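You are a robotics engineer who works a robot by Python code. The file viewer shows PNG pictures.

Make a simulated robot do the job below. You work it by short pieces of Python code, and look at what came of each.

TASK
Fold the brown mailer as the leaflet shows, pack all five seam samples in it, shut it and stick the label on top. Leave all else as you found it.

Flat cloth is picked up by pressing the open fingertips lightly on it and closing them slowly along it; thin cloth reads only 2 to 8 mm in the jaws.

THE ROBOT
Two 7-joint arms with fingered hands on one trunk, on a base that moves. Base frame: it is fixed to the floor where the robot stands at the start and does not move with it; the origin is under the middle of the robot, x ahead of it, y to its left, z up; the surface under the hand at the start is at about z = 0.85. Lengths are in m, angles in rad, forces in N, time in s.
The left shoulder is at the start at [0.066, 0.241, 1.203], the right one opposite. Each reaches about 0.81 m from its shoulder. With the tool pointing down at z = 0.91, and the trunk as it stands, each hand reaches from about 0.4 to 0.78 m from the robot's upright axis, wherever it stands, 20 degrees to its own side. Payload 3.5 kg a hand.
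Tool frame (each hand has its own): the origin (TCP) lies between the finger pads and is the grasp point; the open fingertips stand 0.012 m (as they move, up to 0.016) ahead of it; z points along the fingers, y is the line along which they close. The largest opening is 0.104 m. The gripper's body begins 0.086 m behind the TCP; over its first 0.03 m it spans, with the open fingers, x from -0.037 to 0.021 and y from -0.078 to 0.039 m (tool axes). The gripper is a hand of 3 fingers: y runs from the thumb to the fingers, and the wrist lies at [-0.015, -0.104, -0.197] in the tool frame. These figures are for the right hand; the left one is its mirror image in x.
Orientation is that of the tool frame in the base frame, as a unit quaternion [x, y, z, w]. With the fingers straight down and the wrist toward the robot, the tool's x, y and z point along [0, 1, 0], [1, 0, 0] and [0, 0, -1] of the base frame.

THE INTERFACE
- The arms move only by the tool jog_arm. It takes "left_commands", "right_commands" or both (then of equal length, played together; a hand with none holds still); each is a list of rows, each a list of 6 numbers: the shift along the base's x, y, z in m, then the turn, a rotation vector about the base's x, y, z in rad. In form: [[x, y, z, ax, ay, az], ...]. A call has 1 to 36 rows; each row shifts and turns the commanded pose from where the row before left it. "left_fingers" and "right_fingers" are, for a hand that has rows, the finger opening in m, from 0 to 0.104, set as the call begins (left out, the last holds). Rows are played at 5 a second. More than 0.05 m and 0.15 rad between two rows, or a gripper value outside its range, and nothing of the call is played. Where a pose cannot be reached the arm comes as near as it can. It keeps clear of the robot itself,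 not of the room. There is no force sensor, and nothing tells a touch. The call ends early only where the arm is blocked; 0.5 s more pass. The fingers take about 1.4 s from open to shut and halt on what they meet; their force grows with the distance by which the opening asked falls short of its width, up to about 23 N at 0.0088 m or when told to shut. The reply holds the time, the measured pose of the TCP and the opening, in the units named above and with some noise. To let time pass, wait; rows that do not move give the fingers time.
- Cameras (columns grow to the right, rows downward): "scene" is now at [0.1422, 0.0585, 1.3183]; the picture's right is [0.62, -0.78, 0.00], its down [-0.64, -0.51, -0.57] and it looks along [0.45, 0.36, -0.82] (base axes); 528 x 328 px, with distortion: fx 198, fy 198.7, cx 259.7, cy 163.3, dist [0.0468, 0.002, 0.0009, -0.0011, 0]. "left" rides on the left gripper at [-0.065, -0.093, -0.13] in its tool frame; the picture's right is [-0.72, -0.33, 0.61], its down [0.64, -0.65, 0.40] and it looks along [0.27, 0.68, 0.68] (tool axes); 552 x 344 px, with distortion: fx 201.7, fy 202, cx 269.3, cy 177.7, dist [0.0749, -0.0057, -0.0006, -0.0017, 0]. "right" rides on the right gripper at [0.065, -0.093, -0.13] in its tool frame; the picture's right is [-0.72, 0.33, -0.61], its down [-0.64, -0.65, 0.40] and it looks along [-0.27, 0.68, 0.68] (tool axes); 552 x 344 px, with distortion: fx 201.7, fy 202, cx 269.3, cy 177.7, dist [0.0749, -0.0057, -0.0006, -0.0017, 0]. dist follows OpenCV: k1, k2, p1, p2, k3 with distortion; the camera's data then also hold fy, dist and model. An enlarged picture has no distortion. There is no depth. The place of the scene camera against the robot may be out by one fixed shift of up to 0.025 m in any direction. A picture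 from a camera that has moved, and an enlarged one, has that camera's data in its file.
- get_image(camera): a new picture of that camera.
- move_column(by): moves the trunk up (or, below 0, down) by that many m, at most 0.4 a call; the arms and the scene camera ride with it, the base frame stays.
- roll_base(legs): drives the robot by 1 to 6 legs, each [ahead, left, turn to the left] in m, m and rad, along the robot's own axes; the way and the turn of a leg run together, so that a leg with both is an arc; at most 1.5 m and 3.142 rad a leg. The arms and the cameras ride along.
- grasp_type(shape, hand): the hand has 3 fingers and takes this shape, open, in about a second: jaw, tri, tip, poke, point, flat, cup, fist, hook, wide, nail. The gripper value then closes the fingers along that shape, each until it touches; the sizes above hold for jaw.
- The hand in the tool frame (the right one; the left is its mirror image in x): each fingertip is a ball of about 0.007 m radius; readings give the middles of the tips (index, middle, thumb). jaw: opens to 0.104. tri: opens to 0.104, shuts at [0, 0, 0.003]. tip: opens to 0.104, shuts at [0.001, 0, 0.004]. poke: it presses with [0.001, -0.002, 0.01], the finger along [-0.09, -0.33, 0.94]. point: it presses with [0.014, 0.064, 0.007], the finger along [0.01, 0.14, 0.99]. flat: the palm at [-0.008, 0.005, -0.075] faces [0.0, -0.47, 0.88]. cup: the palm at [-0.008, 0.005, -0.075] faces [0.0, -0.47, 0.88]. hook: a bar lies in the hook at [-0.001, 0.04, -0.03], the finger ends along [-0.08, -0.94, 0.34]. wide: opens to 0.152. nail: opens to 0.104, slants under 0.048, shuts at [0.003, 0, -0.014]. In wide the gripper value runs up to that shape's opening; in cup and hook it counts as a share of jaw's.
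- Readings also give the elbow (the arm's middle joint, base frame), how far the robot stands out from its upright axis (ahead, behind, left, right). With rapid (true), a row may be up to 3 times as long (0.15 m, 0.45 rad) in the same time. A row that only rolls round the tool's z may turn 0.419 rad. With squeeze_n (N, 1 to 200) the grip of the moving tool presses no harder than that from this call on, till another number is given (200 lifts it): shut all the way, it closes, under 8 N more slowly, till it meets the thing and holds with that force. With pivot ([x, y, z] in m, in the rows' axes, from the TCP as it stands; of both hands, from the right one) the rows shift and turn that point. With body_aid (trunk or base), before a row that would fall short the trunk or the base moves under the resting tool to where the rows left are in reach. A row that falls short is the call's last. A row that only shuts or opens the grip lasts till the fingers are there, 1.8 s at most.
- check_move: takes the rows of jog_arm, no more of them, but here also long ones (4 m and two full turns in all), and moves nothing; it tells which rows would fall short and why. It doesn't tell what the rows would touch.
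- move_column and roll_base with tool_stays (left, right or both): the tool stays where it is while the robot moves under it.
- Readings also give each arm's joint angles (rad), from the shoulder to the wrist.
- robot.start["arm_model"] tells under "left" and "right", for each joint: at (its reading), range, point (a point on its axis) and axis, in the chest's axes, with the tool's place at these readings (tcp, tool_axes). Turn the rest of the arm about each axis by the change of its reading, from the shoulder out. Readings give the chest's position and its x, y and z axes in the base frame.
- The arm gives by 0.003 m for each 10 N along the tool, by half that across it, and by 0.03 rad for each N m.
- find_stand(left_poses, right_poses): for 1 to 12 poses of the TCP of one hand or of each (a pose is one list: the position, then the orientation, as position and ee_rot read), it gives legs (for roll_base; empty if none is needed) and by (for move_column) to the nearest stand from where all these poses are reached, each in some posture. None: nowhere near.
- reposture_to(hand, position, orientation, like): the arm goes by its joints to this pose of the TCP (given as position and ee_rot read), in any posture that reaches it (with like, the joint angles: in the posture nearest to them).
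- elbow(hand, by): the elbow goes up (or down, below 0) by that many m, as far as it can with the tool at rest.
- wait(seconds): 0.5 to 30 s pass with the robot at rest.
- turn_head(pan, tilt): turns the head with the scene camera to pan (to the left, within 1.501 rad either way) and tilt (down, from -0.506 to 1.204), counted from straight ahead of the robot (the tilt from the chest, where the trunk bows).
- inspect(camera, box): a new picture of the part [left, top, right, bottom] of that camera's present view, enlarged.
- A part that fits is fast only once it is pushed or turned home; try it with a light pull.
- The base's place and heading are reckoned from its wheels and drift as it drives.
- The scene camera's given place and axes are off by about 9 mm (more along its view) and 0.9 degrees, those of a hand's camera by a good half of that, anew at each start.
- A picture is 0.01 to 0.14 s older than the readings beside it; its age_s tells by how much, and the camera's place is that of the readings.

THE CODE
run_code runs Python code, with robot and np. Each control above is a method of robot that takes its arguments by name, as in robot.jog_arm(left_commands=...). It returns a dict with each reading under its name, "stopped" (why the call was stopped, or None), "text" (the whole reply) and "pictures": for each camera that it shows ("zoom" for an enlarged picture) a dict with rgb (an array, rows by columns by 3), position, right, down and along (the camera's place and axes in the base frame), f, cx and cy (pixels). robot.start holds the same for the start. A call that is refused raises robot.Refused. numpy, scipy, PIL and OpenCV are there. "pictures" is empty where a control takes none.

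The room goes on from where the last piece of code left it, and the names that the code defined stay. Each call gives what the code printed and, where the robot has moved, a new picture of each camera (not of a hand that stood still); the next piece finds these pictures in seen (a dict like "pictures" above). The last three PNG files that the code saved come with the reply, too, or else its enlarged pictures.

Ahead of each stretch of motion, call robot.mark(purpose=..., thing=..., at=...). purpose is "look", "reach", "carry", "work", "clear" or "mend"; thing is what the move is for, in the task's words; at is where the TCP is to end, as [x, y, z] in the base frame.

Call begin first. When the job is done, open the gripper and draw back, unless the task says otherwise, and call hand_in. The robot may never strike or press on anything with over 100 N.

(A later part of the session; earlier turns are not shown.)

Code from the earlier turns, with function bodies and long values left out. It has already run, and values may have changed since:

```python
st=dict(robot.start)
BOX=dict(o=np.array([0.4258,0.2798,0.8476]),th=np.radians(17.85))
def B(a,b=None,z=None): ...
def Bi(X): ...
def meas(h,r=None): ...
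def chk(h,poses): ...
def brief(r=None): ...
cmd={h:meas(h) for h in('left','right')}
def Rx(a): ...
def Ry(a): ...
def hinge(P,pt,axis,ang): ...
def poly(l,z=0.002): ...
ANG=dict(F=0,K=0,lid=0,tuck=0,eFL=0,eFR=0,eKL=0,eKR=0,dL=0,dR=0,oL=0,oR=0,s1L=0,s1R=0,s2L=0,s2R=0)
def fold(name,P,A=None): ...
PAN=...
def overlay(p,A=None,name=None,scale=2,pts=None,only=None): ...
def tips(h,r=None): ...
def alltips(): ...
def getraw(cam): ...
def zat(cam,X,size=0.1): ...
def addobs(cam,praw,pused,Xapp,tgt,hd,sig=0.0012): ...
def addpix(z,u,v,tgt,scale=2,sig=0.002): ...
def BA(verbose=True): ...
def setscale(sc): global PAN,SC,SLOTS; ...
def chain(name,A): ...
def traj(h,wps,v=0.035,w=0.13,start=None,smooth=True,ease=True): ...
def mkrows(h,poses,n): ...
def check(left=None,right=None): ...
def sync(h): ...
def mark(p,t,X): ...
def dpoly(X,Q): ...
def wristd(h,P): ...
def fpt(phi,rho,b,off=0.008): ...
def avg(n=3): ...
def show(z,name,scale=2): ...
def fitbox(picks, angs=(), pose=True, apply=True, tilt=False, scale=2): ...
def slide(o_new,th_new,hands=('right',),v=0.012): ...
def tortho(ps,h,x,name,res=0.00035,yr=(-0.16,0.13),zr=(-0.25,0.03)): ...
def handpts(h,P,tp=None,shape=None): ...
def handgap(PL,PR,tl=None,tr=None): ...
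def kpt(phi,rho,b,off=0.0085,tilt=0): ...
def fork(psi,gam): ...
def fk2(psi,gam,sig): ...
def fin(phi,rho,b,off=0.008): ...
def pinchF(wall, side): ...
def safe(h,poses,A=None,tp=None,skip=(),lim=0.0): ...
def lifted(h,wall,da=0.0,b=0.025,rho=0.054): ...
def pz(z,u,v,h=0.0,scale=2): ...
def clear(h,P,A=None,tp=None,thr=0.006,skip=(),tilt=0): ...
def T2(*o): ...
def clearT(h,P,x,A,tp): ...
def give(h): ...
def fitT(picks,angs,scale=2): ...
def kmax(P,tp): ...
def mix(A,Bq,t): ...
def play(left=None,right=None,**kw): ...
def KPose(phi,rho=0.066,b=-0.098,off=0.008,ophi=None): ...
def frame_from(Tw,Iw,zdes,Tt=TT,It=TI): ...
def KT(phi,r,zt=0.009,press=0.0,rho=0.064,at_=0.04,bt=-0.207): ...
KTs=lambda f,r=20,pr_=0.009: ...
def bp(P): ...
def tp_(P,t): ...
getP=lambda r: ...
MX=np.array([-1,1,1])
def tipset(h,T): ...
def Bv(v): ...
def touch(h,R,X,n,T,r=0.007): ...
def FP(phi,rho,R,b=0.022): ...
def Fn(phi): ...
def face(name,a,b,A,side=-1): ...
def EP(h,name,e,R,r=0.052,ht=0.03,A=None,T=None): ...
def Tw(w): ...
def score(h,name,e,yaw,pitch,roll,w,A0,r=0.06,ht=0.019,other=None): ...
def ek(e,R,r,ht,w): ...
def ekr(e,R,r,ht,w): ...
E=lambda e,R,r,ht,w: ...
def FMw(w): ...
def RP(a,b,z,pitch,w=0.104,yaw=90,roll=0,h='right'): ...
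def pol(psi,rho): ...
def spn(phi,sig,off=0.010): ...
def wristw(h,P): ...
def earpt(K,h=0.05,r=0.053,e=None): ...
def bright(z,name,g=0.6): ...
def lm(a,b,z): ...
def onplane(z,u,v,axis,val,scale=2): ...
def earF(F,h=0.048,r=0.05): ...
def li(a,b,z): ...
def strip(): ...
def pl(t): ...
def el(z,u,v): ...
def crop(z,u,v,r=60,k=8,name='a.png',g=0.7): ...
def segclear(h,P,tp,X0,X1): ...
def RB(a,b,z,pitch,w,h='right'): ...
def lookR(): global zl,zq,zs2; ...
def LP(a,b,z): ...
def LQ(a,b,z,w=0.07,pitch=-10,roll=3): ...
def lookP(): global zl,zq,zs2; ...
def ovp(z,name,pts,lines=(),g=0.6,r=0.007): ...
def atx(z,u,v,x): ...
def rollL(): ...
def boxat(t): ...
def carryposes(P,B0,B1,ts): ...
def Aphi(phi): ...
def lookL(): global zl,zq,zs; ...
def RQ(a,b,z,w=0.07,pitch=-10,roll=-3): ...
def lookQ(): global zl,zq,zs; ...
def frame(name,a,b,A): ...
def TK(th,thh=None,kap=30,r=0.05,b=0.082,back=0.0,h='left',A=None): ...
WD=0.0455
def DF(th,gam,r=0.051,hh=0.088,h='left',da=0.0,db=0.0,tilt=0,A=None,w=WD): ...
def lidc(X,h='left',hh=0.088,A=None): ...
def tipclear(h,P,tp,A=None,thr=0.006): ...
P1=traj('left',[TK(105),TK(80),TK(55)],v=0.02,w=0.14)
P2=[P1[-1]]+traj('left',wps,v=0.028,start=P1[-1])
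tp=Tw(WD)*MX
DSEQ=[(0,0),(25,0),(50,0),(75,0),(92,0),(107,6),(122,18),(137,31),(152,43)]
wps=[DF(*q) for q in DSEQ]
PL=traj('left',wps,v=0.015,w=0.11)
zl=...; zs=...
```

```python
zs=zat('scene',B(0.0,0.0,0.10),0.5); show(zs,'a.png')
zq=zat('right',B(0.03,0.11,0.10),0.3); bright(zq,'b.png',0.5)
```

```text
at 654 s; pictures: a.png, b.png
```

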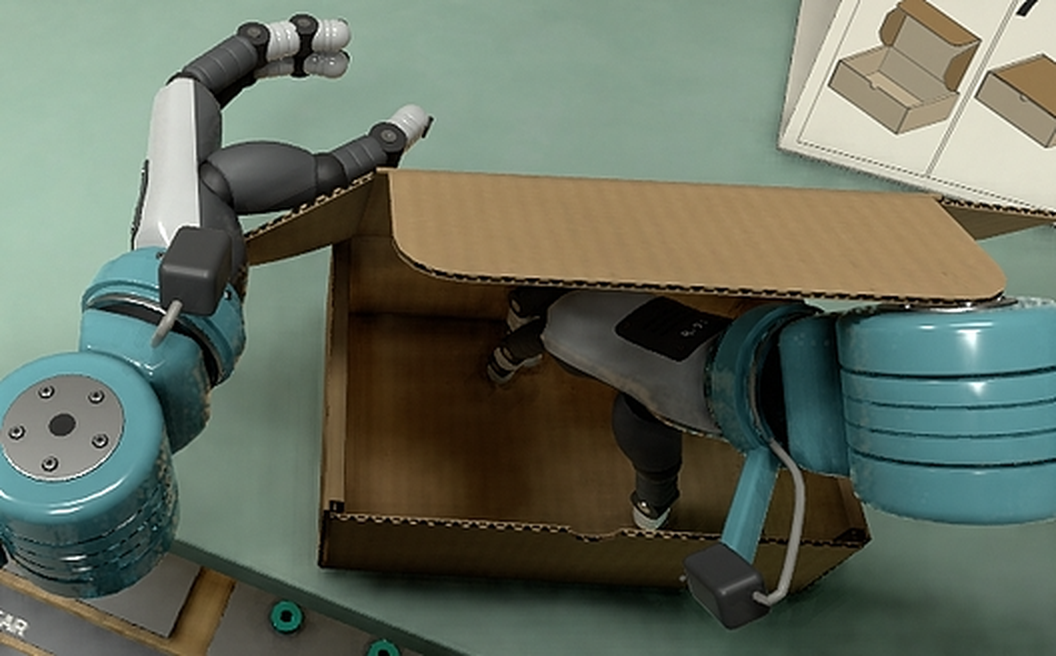

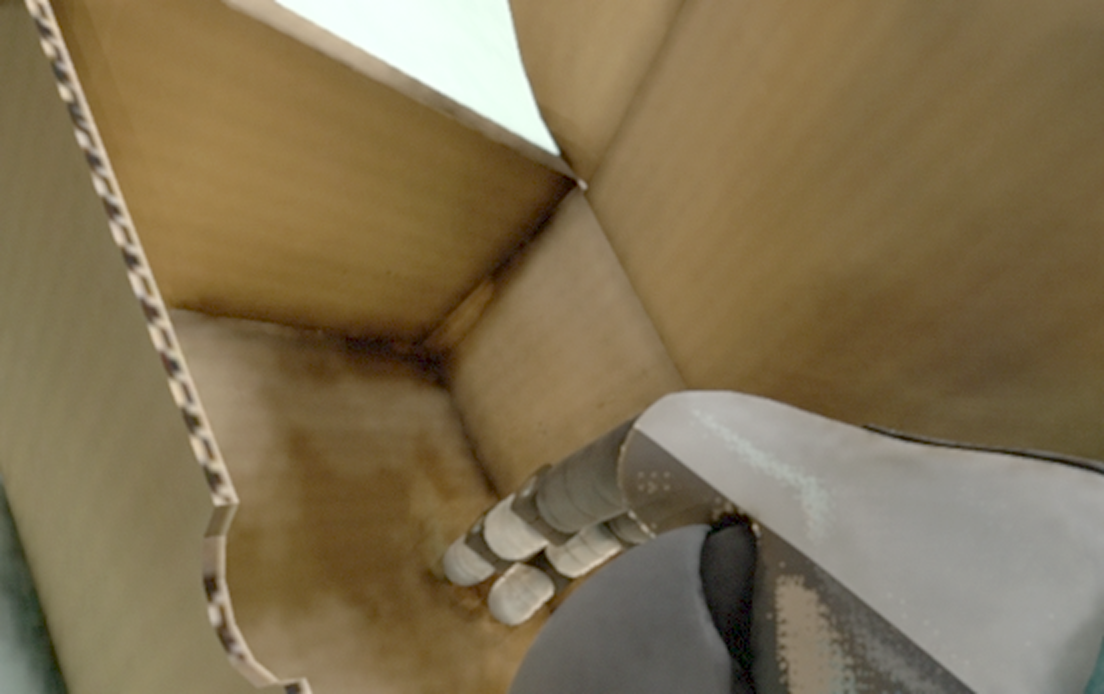

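```python
ANG.update(lid=35,dL=25)
picks=[(zs,330,516,'F',-155.5,116.5),(zs,865,540,'F',-155.5,-116.5),(zs,321,567,'oL',-78.5,120),(zs,570,527,'F',-155.5,11),(zs,620,530,'F',-155.5,-11),(zs,377,170,'lid',305.5,108),(zs,936,197,'tuck',305.5,-103.5),(zs,432,272,'tuck',378,85),(zs,246,238,'dL',274,177),(zs,249,264,'dL',221,177),(zs,351,312,'base',76.5,112),(zq,585,186,'K',155.5,108)]
fitbox(picks,angs=('K','lid','tuck','dL')); print(BOX,np.degrees(BOX['th']))
overlay(zs,name='a.png'); brief()
```

```text
move [-0.005  -0.0245] turn 4.7  {'K': 91.9, 'lid': 23.2, 'tuck': 46.4, 'dL': 28.7} res mm [2.7 4.3 1.  0.7 0.9 4.6 1.5 7.1 8.1 5.8 3.3 5.5]
{'o': array([0.3948, 0.1305, 0.8514]), 'th': np.float64(0.2682097372691821)} 15.367285969836798
left box [0.0885 0.1122 0.1703] err [-0.0033  0.0069  0.0039] rot [ 0.0036  0.012  -0.0349] w 0.0463 jaw q [0.686, 0.442, -1.391, 1.897, 2.342, 1.016, -0.047]
    tips [[0.1159, 0.1268, 0.1743], [0.1146, 0.1269, 0.1573], [0.0651, 0.0914, 0.1722]] elbow [-0.2037  0.473   0.1916]
right box [-0.0003 -0.0116  0.0117] err [ 0.0036 -0.0013  0.0107] rot [ 0.0032 -0.0239 -0.0064] w 0.0893 jaw q [1.236, 0.916, -1.927, 2.124, 0.267, -0.798, 1.204]
    tips [[0.0364, 0.0236, 0.0072], [0.0467, 0.0071, 0.0099], [-0.0434, -0.0474, 0.0087]] elbow [-0.1297 -0.3297  0.3319]
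stopped None t 653.7
at 654 s; pictures: a.png
```

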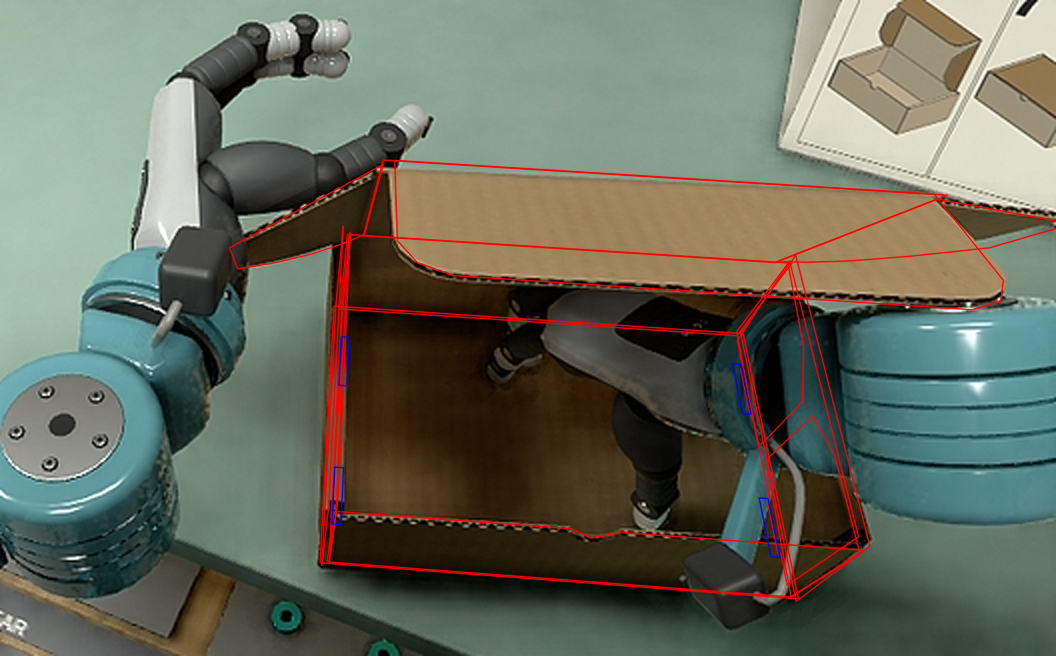

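```python
Pn=DF(28,-12,r=0.055,hh=0.08,A=dict(K=90,lid=13))
wps=[PL[12],PL[10],PL[8],Pn]
for P in wps: 
    T_=(P[1]@(Tw(WD)*MX).T).T+P[0]; print(Bi(T_[2]).round(3))
Q=traj('left',wps,v=0.012,w=0.12); print(len(Q))
if check(left=Q):
    mark('mend','left dust flap of the lid',Q[-1][0])
    r=play(left=Q)
    zs=zat('scene',B(0.02,0.02,0.12),0.5); overlay(zs,name='a.png',A=dict(K=90,lid=13,dL=28),pts=tips('left')); show(zs,'c.png')
    zl=zat('left',B(0.06,0.12,0.15),0.22); overlay(zl,name='b.png',A=dict(K=90,lid=13,dL=28))
```

```text
[0.063 0.092 0.168]
[0.056 0.103 0.169]
[0.053 0.116 0.169]
[0.04  0.159 0.152]
10
left: every row is in reach
left box [0.069  0.1567 0.1607] err [-0.0007  0.0014  0.002 ] rot [ 0.0004 -0.0053 -0.0013] w 0.0458 jaw q [0.382, 0.305, -0.44, 1.428, 2.084, -0.846, -0.274]
    tips [[0.0958, 0.1462, 0.1731], [0.0996, 0.1462, 0.1565], [0.0403, 0.1609, 0.1533]] elbow [-0.2561  0.444   0.1534]
right box [-0.0001 -0.0117  0.0116] err [ 0.0038 -0.0015  0.0106] rot [ 0.0038 -0.0194 -0.0064] w 0.0867 jaw q [1.239, 0.913, -1.929, 2.122, 0.274, -0.798, 1.201]
    tips [[0.0385, 0.0249, 0.0082], [0.0476, 0.0078, 0.0107], [-0.0433, -0.0476, 0.0087]] elbow [-0.1315 -0.3301  0.3328]
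stopped None t 656.5
at 656 s; pictures: scene, left, a.png, c.png, b.png
```

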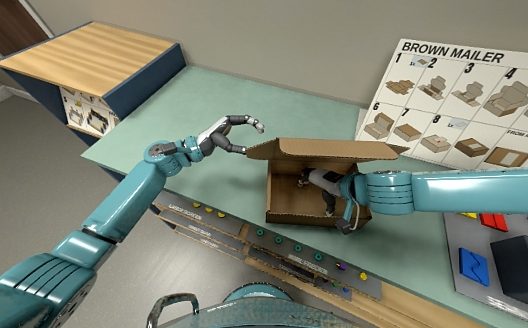

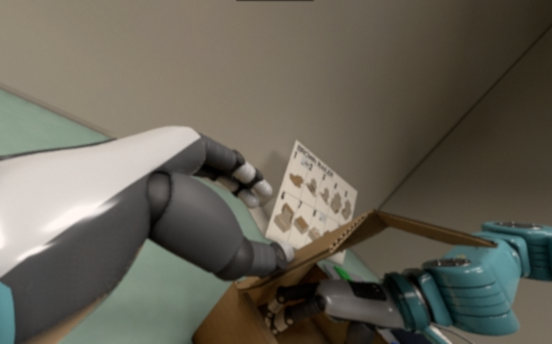

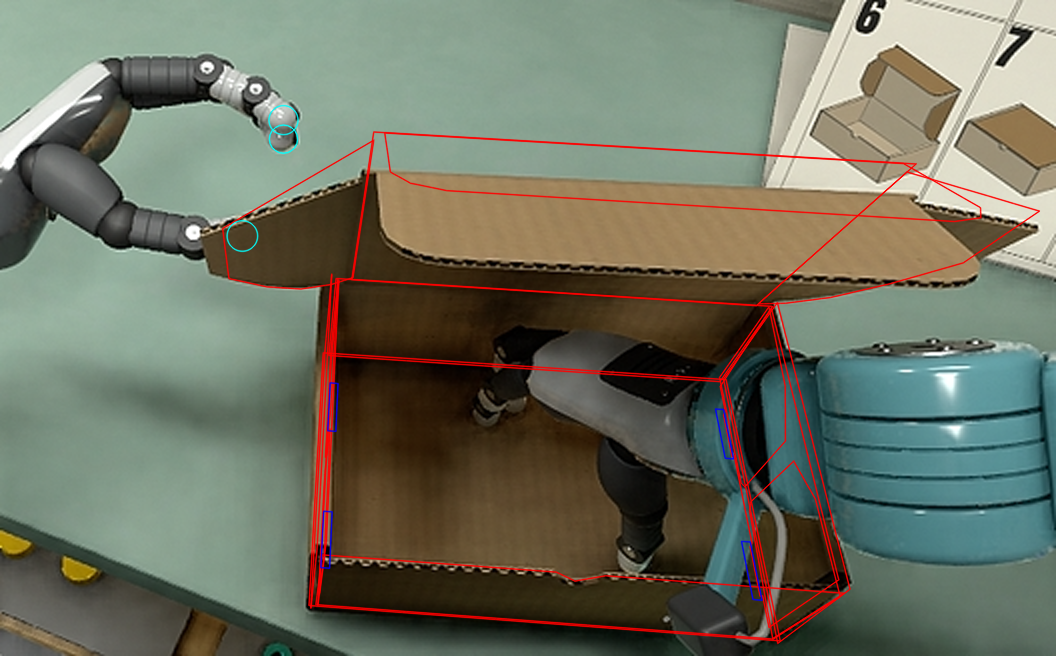

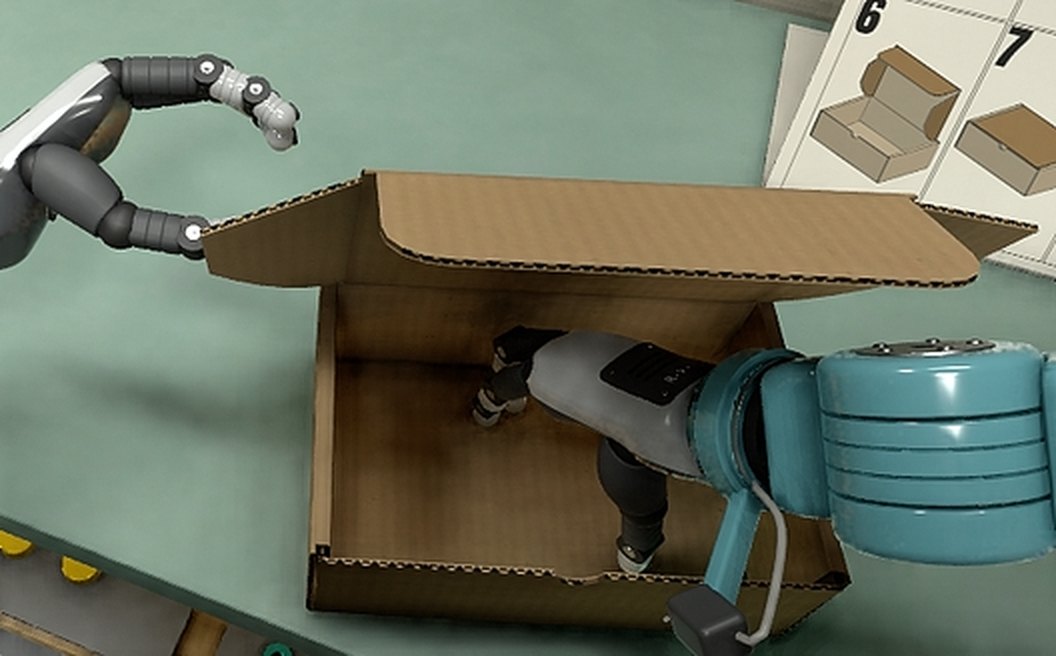

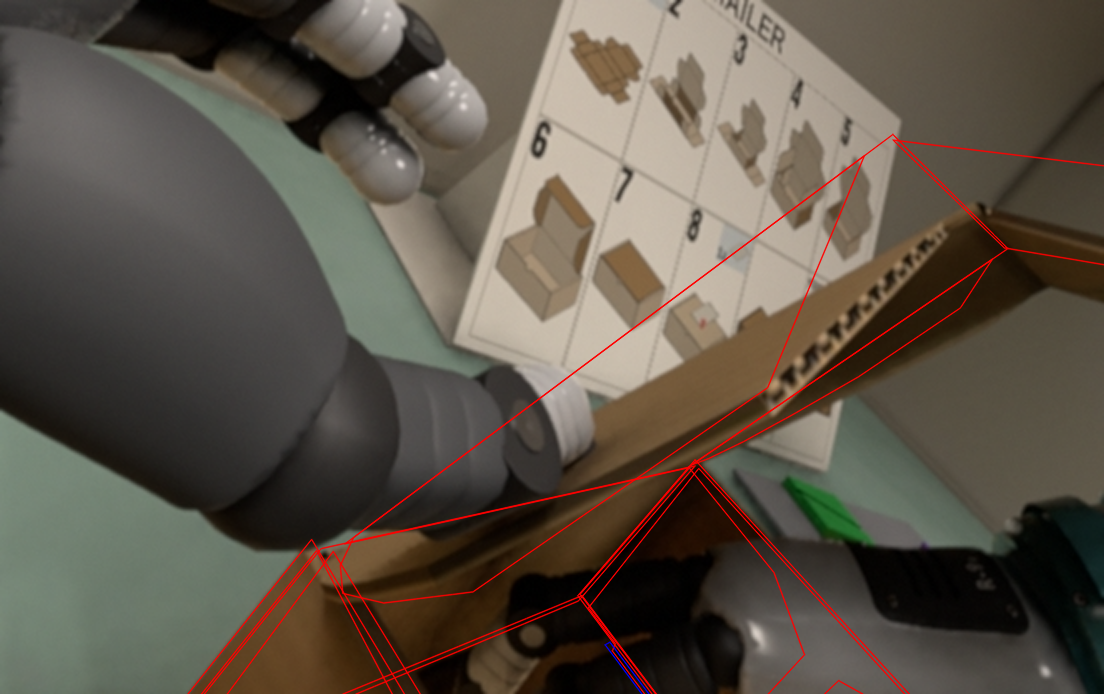

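```python
picks=[(zs,318,559,'F',-155.5,116.5),(zs,846,586,'F',-155.5,-116.5),(zs,307,610,'oL',-78.5,120),(zs,554,572,'F',-155.5,11),(zs,605,574,'F',-155.5,-11),(zs,364,172,'lid',305.5,108),(zs,913,198,'lid',305.5,-108),(zs,418,257,'tuck',378,85),(zs,201,232,'dL',274,177),(zs,210,273,'dL',221,177),(zs,338,358,'base',76.5,112),(zs,1037,228,'dR',274,-177),(zl,980,207,'lid',305.5,108),(zl,768,408,'dL',274,177)]
fitbox(picks,angs=('F','K','lid','tuck','dL')); print(BOX,np.degrees(BOX['th']))
def LA(l): return dict(K=90,lid=l)
seq=[(32,-12,0.056,25),(46,-8,0.055,22),(60,-4,0.054,19)]
wps=[DF(th,g,r=r_,hh=0.082,A=LA(l)) for th,g,r_,l in seq]
tp=Tw(WD)*MX
for (th,g,r_,l),P in zip(seq,wps):
    T_=(P[1]@tp.T).T+P[0]; print(th,Bi(T_[2]).round(3),clear('left',P,A=dict(LA(l),dL=th),tp=tp,thr=0.003),handgap(P,cmd['right'],tp)[0])
Q=traj('left',wps,v=0.009,w=0.1); print(len(Q))
if check(left=Q):
    mark('work','left dust flap of the lid: fold it in',Q[-1][0])
    r=play(left=Q)
    A=dict(LA(19),dL=60)
    zs=zat('scene',B(0.02,0.02,0.12),0.5); overlay(zs,name='a.png',A=A,pts=tips('left')); 
    zl=zat('left',B(0.03,0.12,0.15),0.22); overlay(zl,name='b.png',A=A)
    zq=zat('right',B(0.03,0.11,0.11),0.25); overlay(zq,name='c.png',A=A)
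```

```text
move [0.0001 0.0024] turn 1.05  {'F': 87.3, 'K': 94.3, 'lid': 13.0, 'tuck': 48.9, 'dL': 14.7} res mm [0.7 2.4 1.  0.2 0.9 0.9 1.  6.7 0.1 0.6 5.1 2.4 2.2 1. ]
{'o': array([0.3942, 0.1328, 0.8514]), 'th': np.float64(0.2864529249942893)} 16.41254363135031
32 [0.021 0.159 0.143] {} 0.151
46 [0.014 0.151 0.141] {} 0.143
60 [0.01  0.141 0.142] {} 0.133
6
left: every row is in reach
left box [0.04   0.145  0.1553] err [0.0018 0.0039 0.0037] rot [-0.0002 -0.0053  0.0049] w 0.045 jaw q [0.155, 0.243, -0.36, 1.611, 2.068, -0.721, -0.452]
    tips [[0.0665, 0.1388, 0.1708], [0.072, 0.1388, 0.1548], [0.0122, 0.1434, 0.1457]] elbow [-0.3097  0.4256  0.1293]
right box [-0.0003 -0.0137  0.0115] err [ 0.0039 -0.0011  0.0105] rot [ 0.0023 -0.0211 -0.0039] w 0.0866 jaw q [1.237, 0.915, -1.929, 2.124, 0.271, -0.796, 1.203]
    tips [[0.0389, 0.0223, 0.0081], [0.0465, 0.0053, 0.0101], [-0.0445, -0.0491, 0.0086]] elbow [-0.1366 -0.3334  0.332 ]
stopped None t 658.2
at 658 s; pictures: scene, left, a.png, b.png, c.png
```

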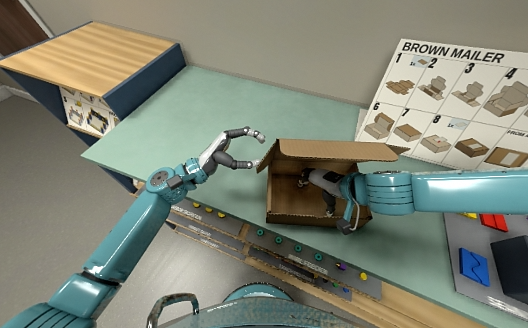

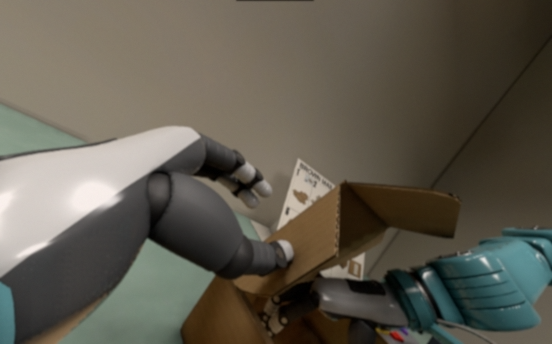

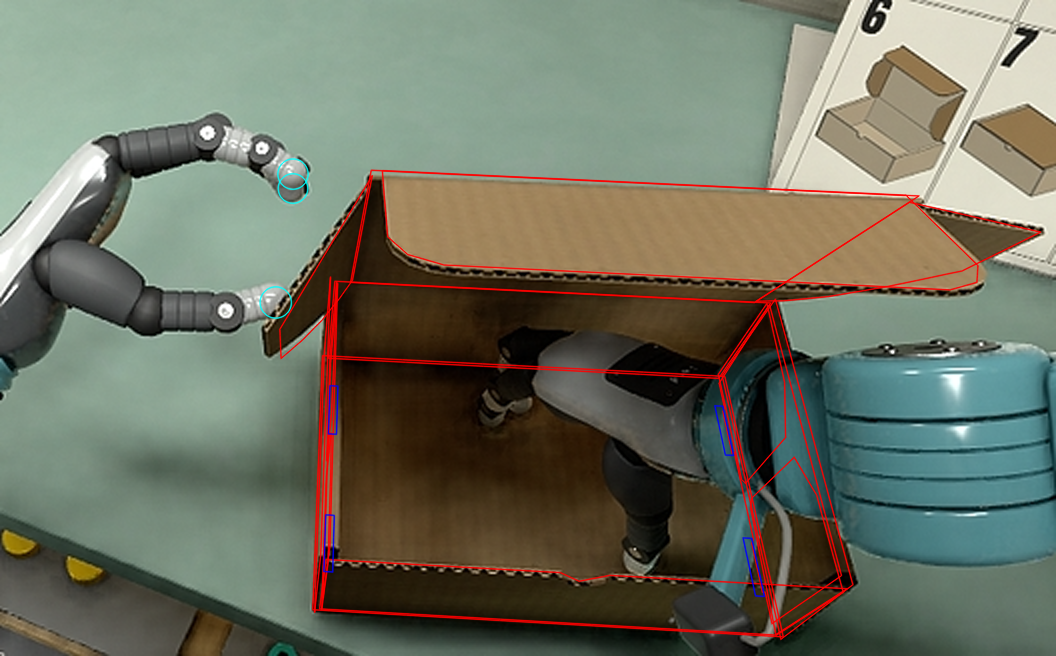

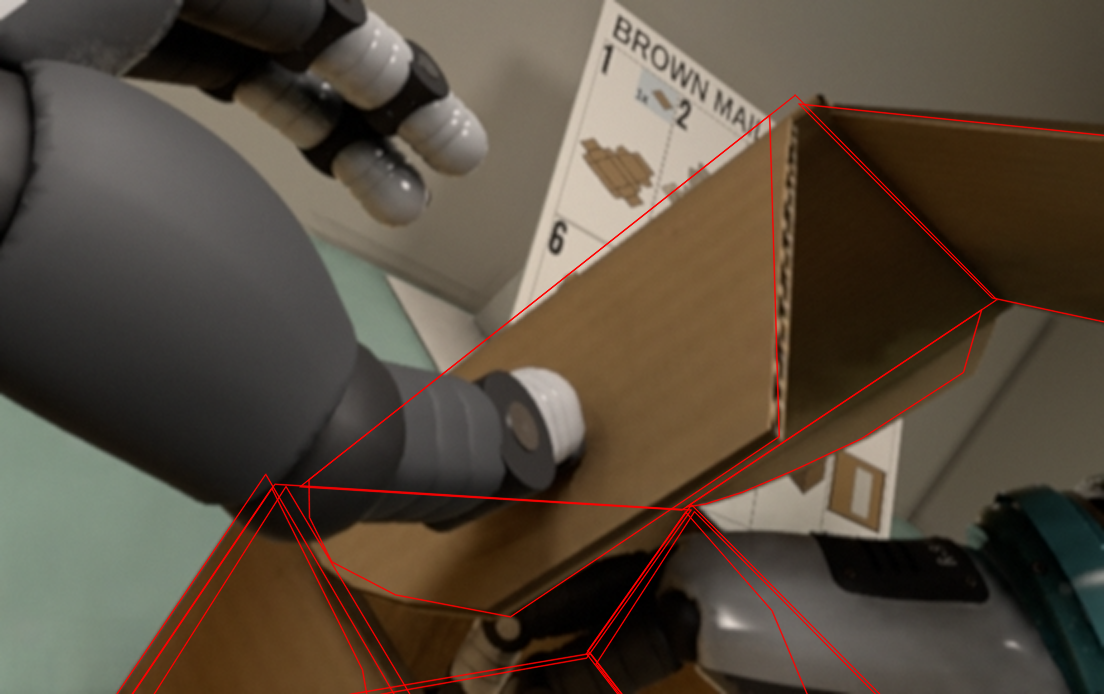

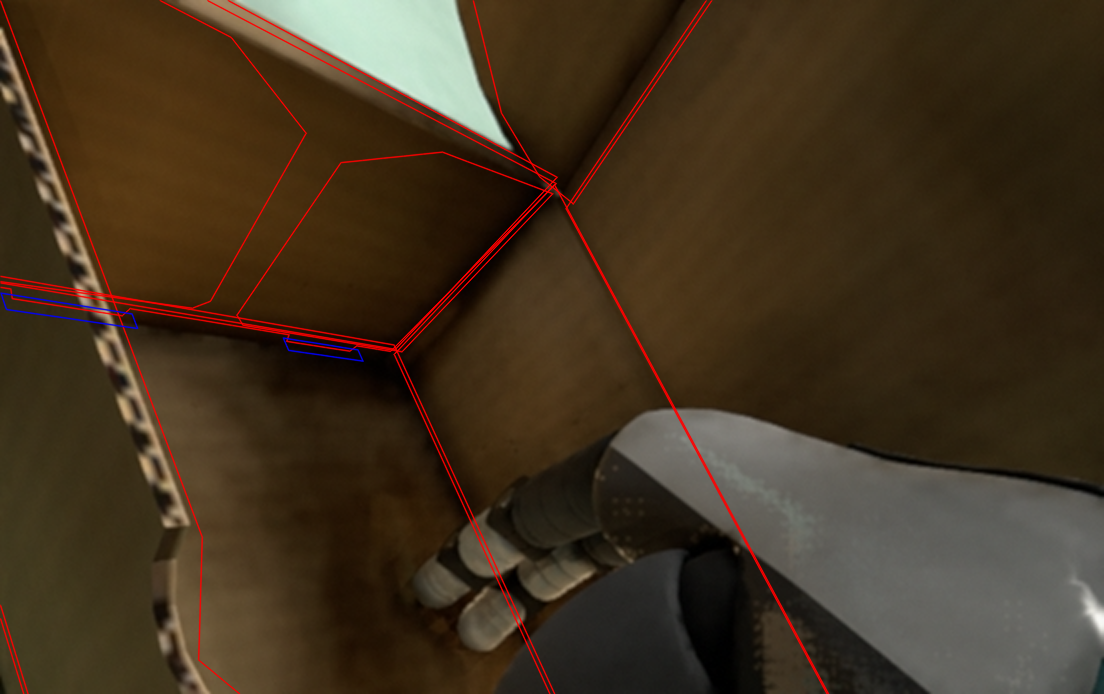

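```python
seq=[(72,-2,0.053,14),(86,0,0.052,9),(100,2,0.051,5),(110,9,0.051,4)]
wps=[DF(th,g,r=r_,hh=0.086,A=LA(l)) for th,g,r_,l in seq]
for (th,g,r_,l),P in zip(seq,wps):
    T_=(P[1]@tp.T).T+P[0]; print(th,Bi(T_[2]).round(3),lidc(T_[0],A=LA(l)),clear('left',P,A=dict(LA(l),dL=th),tp=tp,thr=0.003))
Q=traj('left',wps,v=0.01,w=0.1); print(len(Q))
def lookD(A,h='left'):
    global zs,zl,zq
    s=1 if h=='left' else -1
    zs=zat('scene',B(0.04,0.04*s,0.13),0.42); overlay(zs,name='a.png',A=A,pts=tips(h)); 
    zl=zat(h,B(0.06,0.10*s,0.16),0.2); overlay(zl,name='b.png',A=A)
if check(left=Q):
    r=play(left=Q); lookD(dict(LA(4),dL=108))
```

```text
72 [0.009 0.131 0.15 ] [[0.012  0.0204 0.004 ]] {}
86 [0.013 0.118 0.155] [[0.0087 0.0101 0.004 ]] {}
100 [0.018 0.106 0.159] [[ 0.0084 -0.0004  0.004 ]] {}
110 [0.02  0.097 0.16 ] [[ 0.0088 -0.002   0.004 ]] {}
6
left: every row is in reach
left box [0.0478 0.1029 0.1654] err [-0.0017 -0.0012  0.0029] rot [-0.0065  0.0001 -0.0019] w 0.0467 jaw q [0.344, 0.492, -0.925, 1.824, 1.723, 0.113, 0.305]
    tips [[0.0781, 0.1035, 0.1734], [0.0792, 0.1033, 0.1565], [0.0165, 0.0947, 0.1647]] elbow [-0.2701  0.4913  0.1604]
right box [-0.0009 -0.0136  0.0115] err [ 0.0033 -0.0011  0.0105] rot [ 0.0046 -0.0179 -0.002 ] w 0.0866 jaw q [1.239, 0.913, -1.929, 2.122, 0.274, -0.796, 1.201]
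    tips [[0.0382, 0.0225, 0.0081], [0.0467, 0.0066, 0.0111], [-0.0445, -0.0485, 0.0088]] elbow [-0.1351 -0.3311  0.333 ]
stopped None t 659.9
at 660 s; pictures: scene, left, a.png, b.png
```

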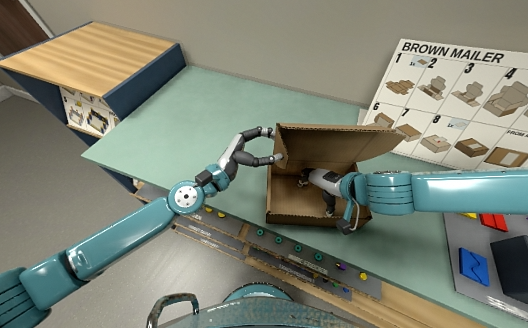

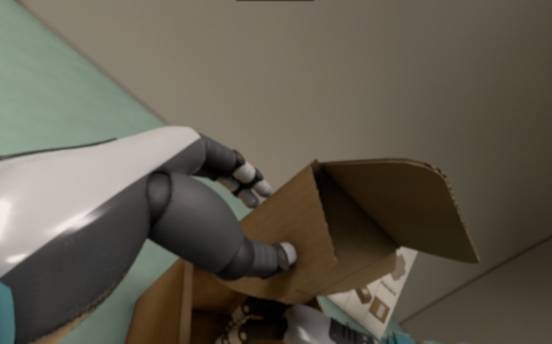

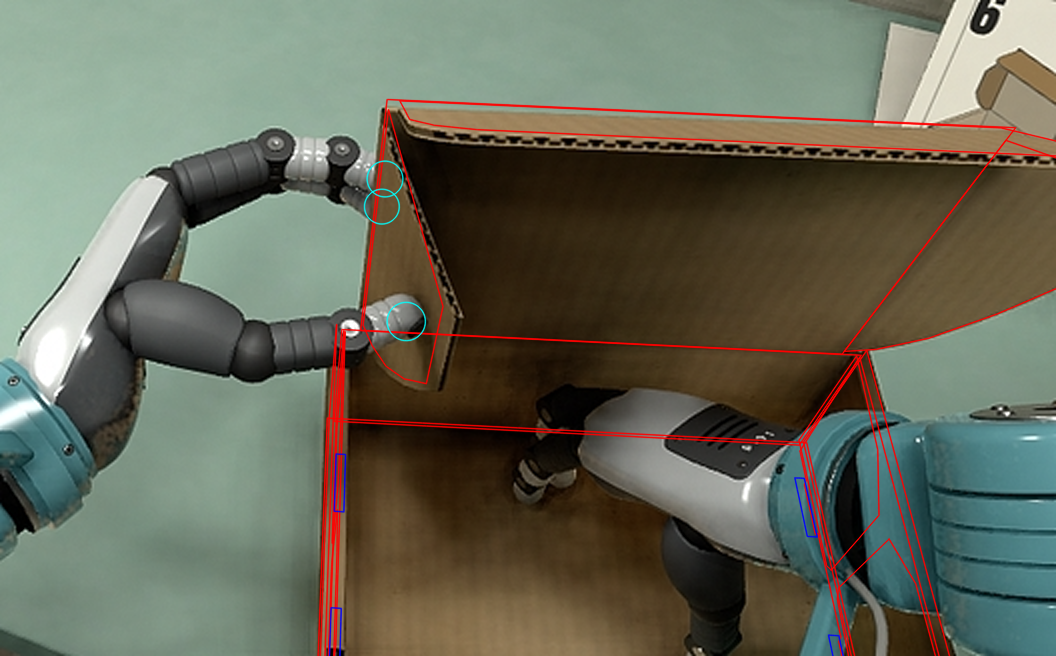

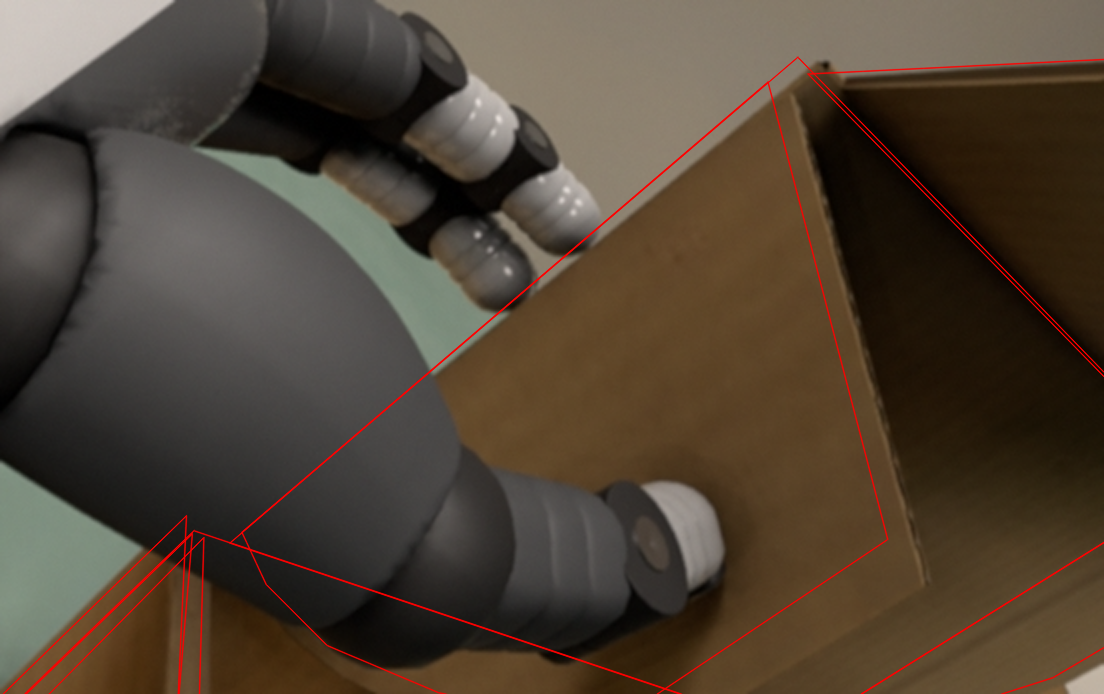

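```python
print(BOX, ANG)
print(brief() if callable(brief) else brief)
```

```text
{'o': array([0.3942, 0.1328, 0.8514]), 'th': np.float64(0.2864529249942893)} {'F': 87.34736163875256, 'K': 94.27218320424561, 'lid': 12.951173741356419, 'tuck': 48.905928702368236, 'eFL': 90, 'eFR': 90, 'eKL': 90, 'eKR': 90, 'dL': 14.716854548111028, 'dR': 0, 'oL': 90, 'oR': 90, 's1L': 88, 's1R': 90, 's2L': 92, 's2R': 90}
left box [0.0478 0.1029 0.1654] err [-0.0017 -0.0012  0.0029] rot [-0.0065  0.0001 -0.0019] w 0.0467 jaw q [0.344, 0.492, -0.925, 1.824, 1.723, 0.113, 0.305]
    tips [[0.0781, 0.1035, 0.1734], [0.0792, 0.1033, 0.1565], [0.0165, 0.0947, 0.1647]] elbow [-0.2701  0.4913  0.1604]
right box [-0.0009 -0.0136  0.0115] err [ 0.0033 -0.0011  0.0105] rot [ 0.0046 -0.0179 -0.002 ] w 0.0866 jaw q [1.239, 0.913, -1.929, 2.122, 0.274, -0.796, 1.201]
    tips [[0.0382, 0.0225, 0.0081], [0.0467, 0.0066, 0.0111], [-0.0445, -0.0485, 0.0088]] elbow [-0.1351 -0.3311  0.333 ]
stopped None t 659.9
None
at 660 s; pictures: none, as the robot has not moved
```

```python
print({k:np.round(np.array(v),4).tolist() for k,v in PAN.items() if k in ('lid','dL','dR','tuck','K','F')})
A=dict(LA(4),dL=112)
lookD(A,'left')
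```

```text
{'F': [[-0.0766, -0.1152, 0.002], [-0.1538, -0.1152, 0.002], [-0.1538, -0.0109, 0.002], [-0.1434, 0.0, 0.002], [-0.1538, 0.0109, 0.002], [-0.1538, 0.1152, 0.002], [-0.0766, 0.1152, 0.002]], 'K': [[0.0766, -0.1152, 0.002], [0.1538, -0.1152, 0.002], [0.1538, 0.1152, 0.002], [0.0766, 0.1152, 0.002]], 'lid': [[0.1538, -0.1068, 0.002], [0.3021, -0.1068, 0.002], [0.3021, 0.1068, 0.002], [0.1538, 0.1068, 0.002]], 'tuck': [[0.3021, -0.1024, 0.002], [0.356, -0.1024, 0.002], [0.3679, -0.0959, 0.002], [0.3738, -0.0841, 0.002], [0.3738, 0.0841, 0.002], [0.3679, 0.0959, 0.002], [0.356, 0.1024, 0.002], [0.3021, 0.1024, 0.002]], 'dL': [[0.1563, 0.1068, 0.002], [0.1592, 0.1197, 0.002], [0.1701, 0.1375, 0.002], [0.1909, 0.1563, 0.002], [0.2186, 0.1751, 0.002], [0.271, 0.1751, 0.002], [0.2957, 0.1068, 0.002]], 'dR': [[0.1563, -0.1068, 0.002], [0.1592, -0.1197, 0.002], [0.1701, -0.1375, 0.002], [0.1909, -0.1563, 0.002], [0.2186, -0.1751, 0.002], [0.271, -0.1751, 0.002], [0.2957, -0.1068, 0.002]]}
at 660 s; pictures: a.png, b.png
```

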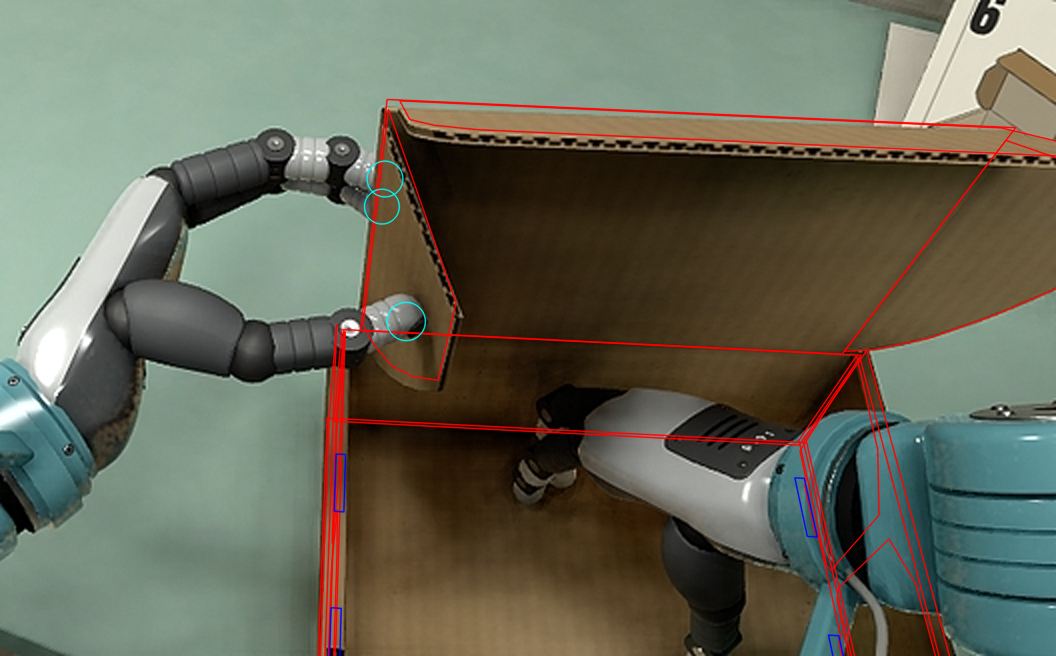

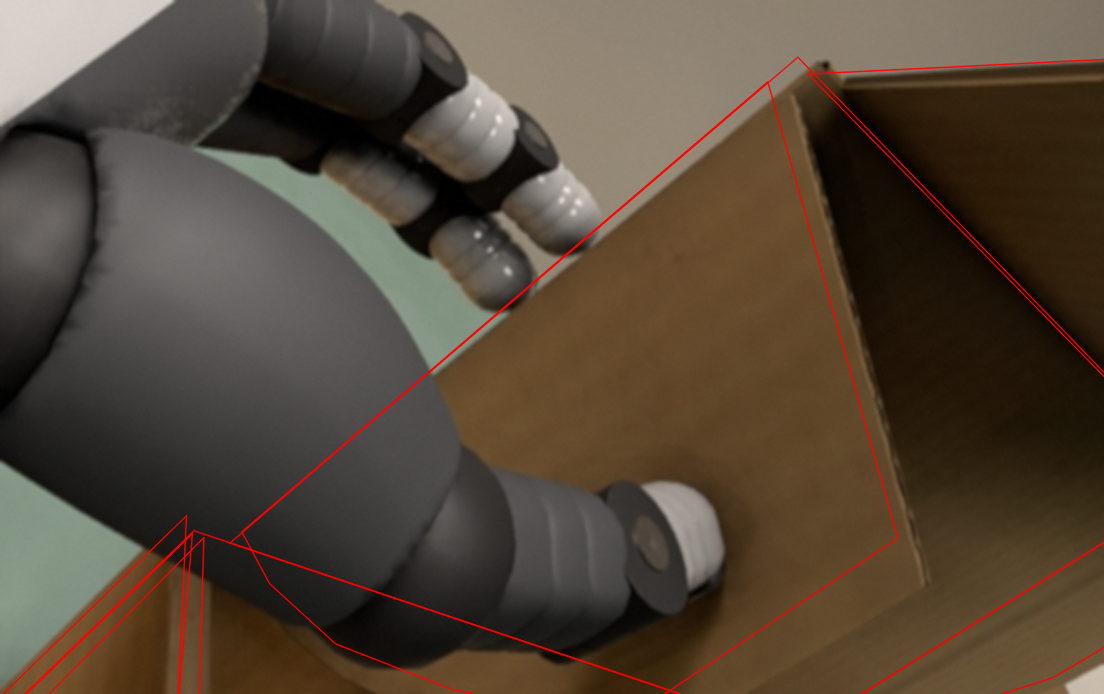

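```python
for th,g in [(110,9),(122,18),(137,31),(145,37),(152,43)]:
    P=DF(th,g,r=0.051,hh=0.086,A=LA(4)); tp=Tw(WD)*MX if np.ndim(MX)==1 else Tw(WD)@MX
    X=(P[1]@tp.T).T+P[0]
    print(th,g,lidc(X,A=LA(4),hh=0.086).tolist(),round(wristd('left',P),3) if True else '', clear('left',P,dict(LA(4),dL=th),tp), handgap(P,meas('right'),tp,np.array(st['right_fingertips'])))
print(chk('left',[DF(th,g,r=0.051,hh=0.086,A=LA(4)) for th,g in [(122,18),(137,31),(152,43)]]))
```

```text
110 9 [[0.0088, -0.002, 0.006], [0.0088, -0.002, -0.011], [-0.0507, -0.0099, 0.0]] 0.402 {} (0.1, 'thumb', 'finger')
122 18 [[0.01, -0.0031, 0.006], [0.01, -0.0031, -0.011], [-0.0475, -0.0202, 0.0]] 0.394 {} (0.091, 'thumb', 'finger')
137 31 [[0.0116, -0.0022, 0.006], [0.0116, -0.0022, -0.011], [-0.0406, -0.0318, 0.0]] 0.394 {} (0.081, 'thumb', 'palm')
145 37 [[0.013, -0.0023, 0.006], [0.013, -0.0023, -0.011], [-0.0358, -0.0372, 0.0]] 0.4 {} (0.077, 'thumb', 'palm')
152 43 [[0.0139, -0.0015, 0.006], [0.0139, -0.0015, -0.011], [-0.031, -0.0413, 0.0]] 0.408 {'finger/dL': 0.006} (0.074, 'thumb', 'palm')
every row is in reach
at 660 s; pictures: scene
```

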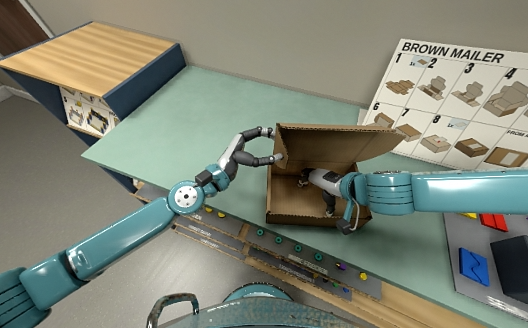

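```python
wp=[DF(th,g,r=0.051,hh=0.086,A=LA(4)) for th,g in [(122,17),(139,31)]]
mark('work','left dust flap of the brown mailer',wp[-1][0])
play(left=traj('left',wp,v=0.012,w=0.08))
lookD(dict(LA(4),dL=139),'left'); print(lidc(tips('left'),A=LA(4),hh=0.086))
```

```text
left box [0.0554 0.0934 0.1652] err [-0.0004  0.0021  0.0023] rot [ 0.0029 -0.0075 -0.0026] w 0.0449 jaw q [0.279, 0.344, -1.045, 1.855, 1.909, 0.637, -0.075]
    tips [[0.0832, 0.1054, 0.1733], [0.0845, 0.1054, 0.1563], [0.0321, 0.0752, 0.1617]] elbow [-0.285   0.4441  0.139 ]
right box [-0.0008 -0.0136  0.0115] err [ 0.0034 -0.001   0.0105] rot [ 0.0046 -0.0179 -0.002 ] w 0.0866 jaw q [1.239, 0.913, -1.929, 2.122, 0.274, -0.796, 1.201]
    tips [[0.0383, 0.0225, 0.0081], [0.0468, 0.0067, 0.0111], [-0.0443, -0.0485, 0.0088]] elbow [-0.1351 -0.3311  0.333 ]
stopped None t 661.7
[[ 0.0132 -0.0014  0.0085]
 [ 0.0133 -0.0014 -0.0085]
 [-0.0386 -0.0316  0.0005]]
at 662 s; pictures: scene, left, a.png, b.png
```

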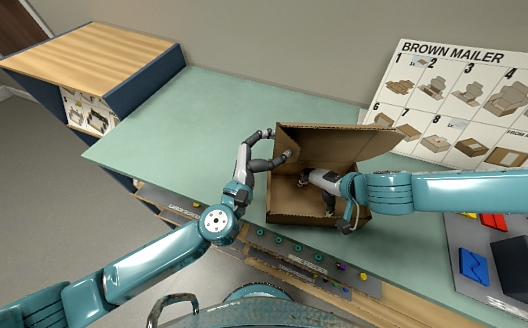

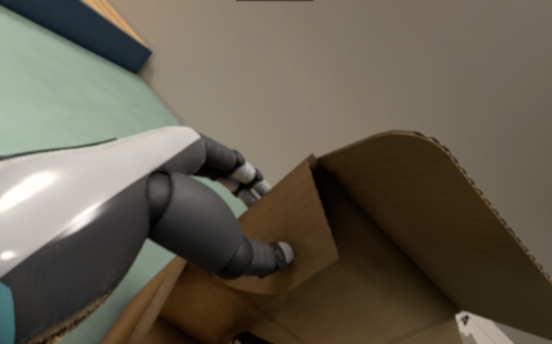

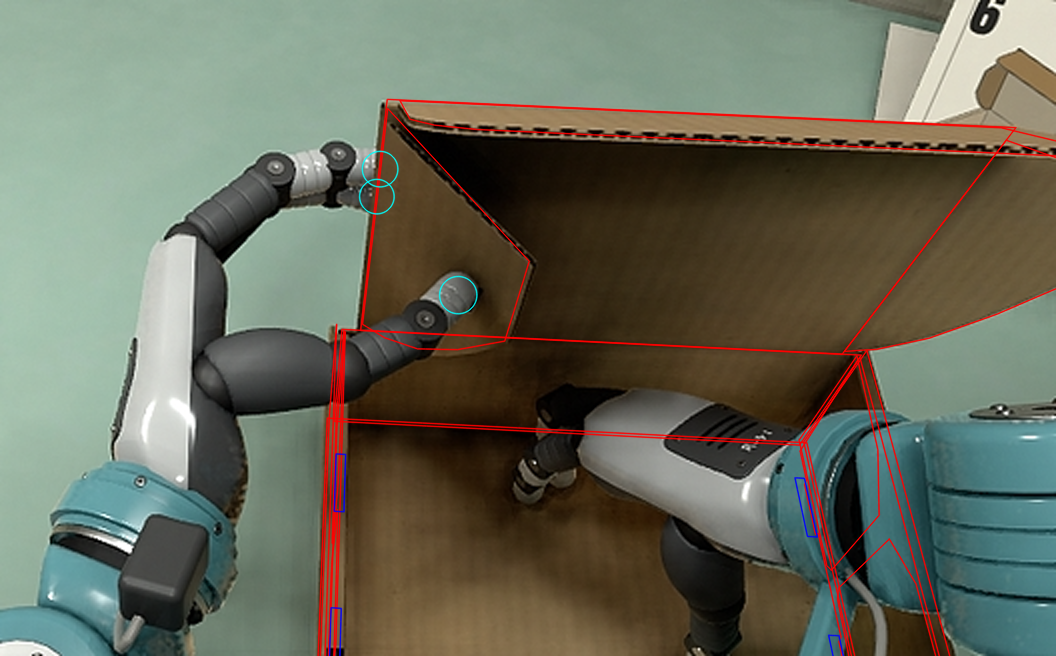

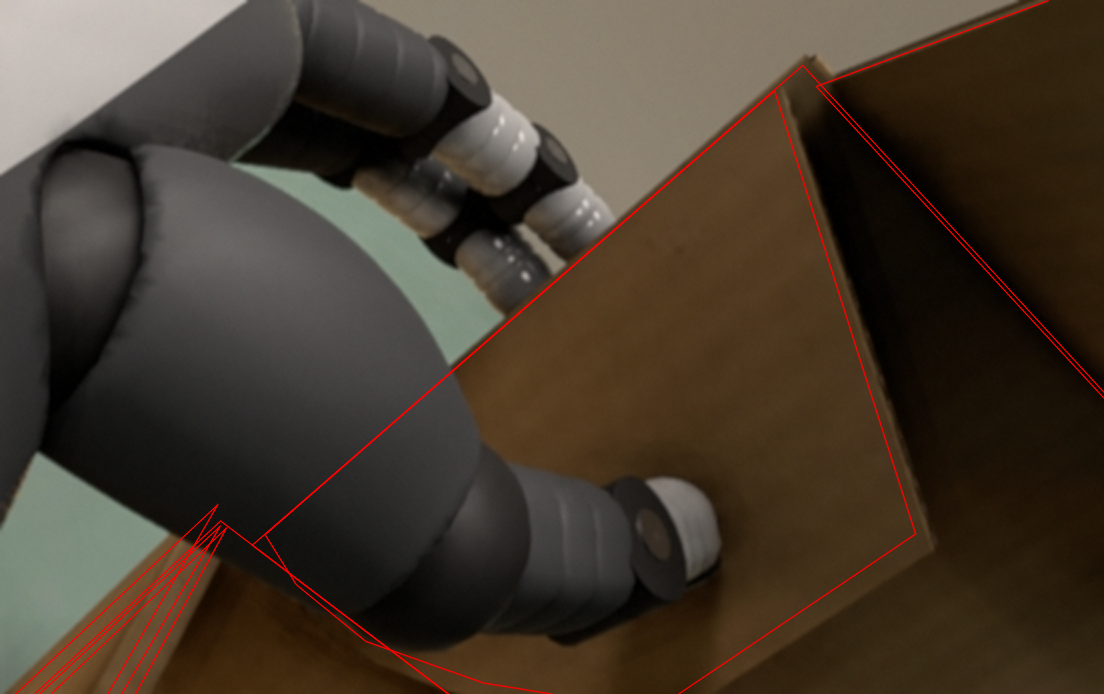

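```python
wp=[DF(153,40,r=0.051,hh=0.086,A=LA(4))]
mark('work','left dust flap of the brown mailer',wp[-1][0])
play(left=traj('left',wp,v=0.008,w=0.06))
lookD(dict(LA(4),dL=150),'left'); print(lidc(tips('left'),A=LA(4),hh=0.086))
```

```text
left box [0.0598 0.0886 0.1646] err [-0.0021  0.0022  0.0013] rot [ 0.0079 -0.0062 -0.0051] w 0.0458 jaw q [0.234, 0.223, -1.038, 1.806, 1.836, 0.78, -0.119]
    tips [[0.0855, 0.1048, 0.1726], [0.0867, 0.1048, 0.1556], [0.0386, 0.0665, 0.1633]] elbow [-0.2955  0.4052  0.1314]
right box [-0.0008 -0.0136  0.0115] err [ 0.0034 -0.001   0.0105] rot [ 0.0046 -0.0179 -0.002 ] w 0.0866 jaw q [1.239, 0.913, -1.929, 2.122, 0.274, -0.796, 1.201]
    tips [[0.0383, 0.0225, 0.0081], [0.0468, 0.0067, 0.0111], [-0.0443, -0.0485, 0.0088]] elbow [-0.1351 -0.3311  0.333 ]
stopped None t 662.8
[[ 0.0154 -0.002   0.0076]
 [ 0.0154 -0.002  -0.0094]
 [-0.032  -0.0403  0.0016]]
at 663 s; pictures: scene, left, a.png, b.png
```

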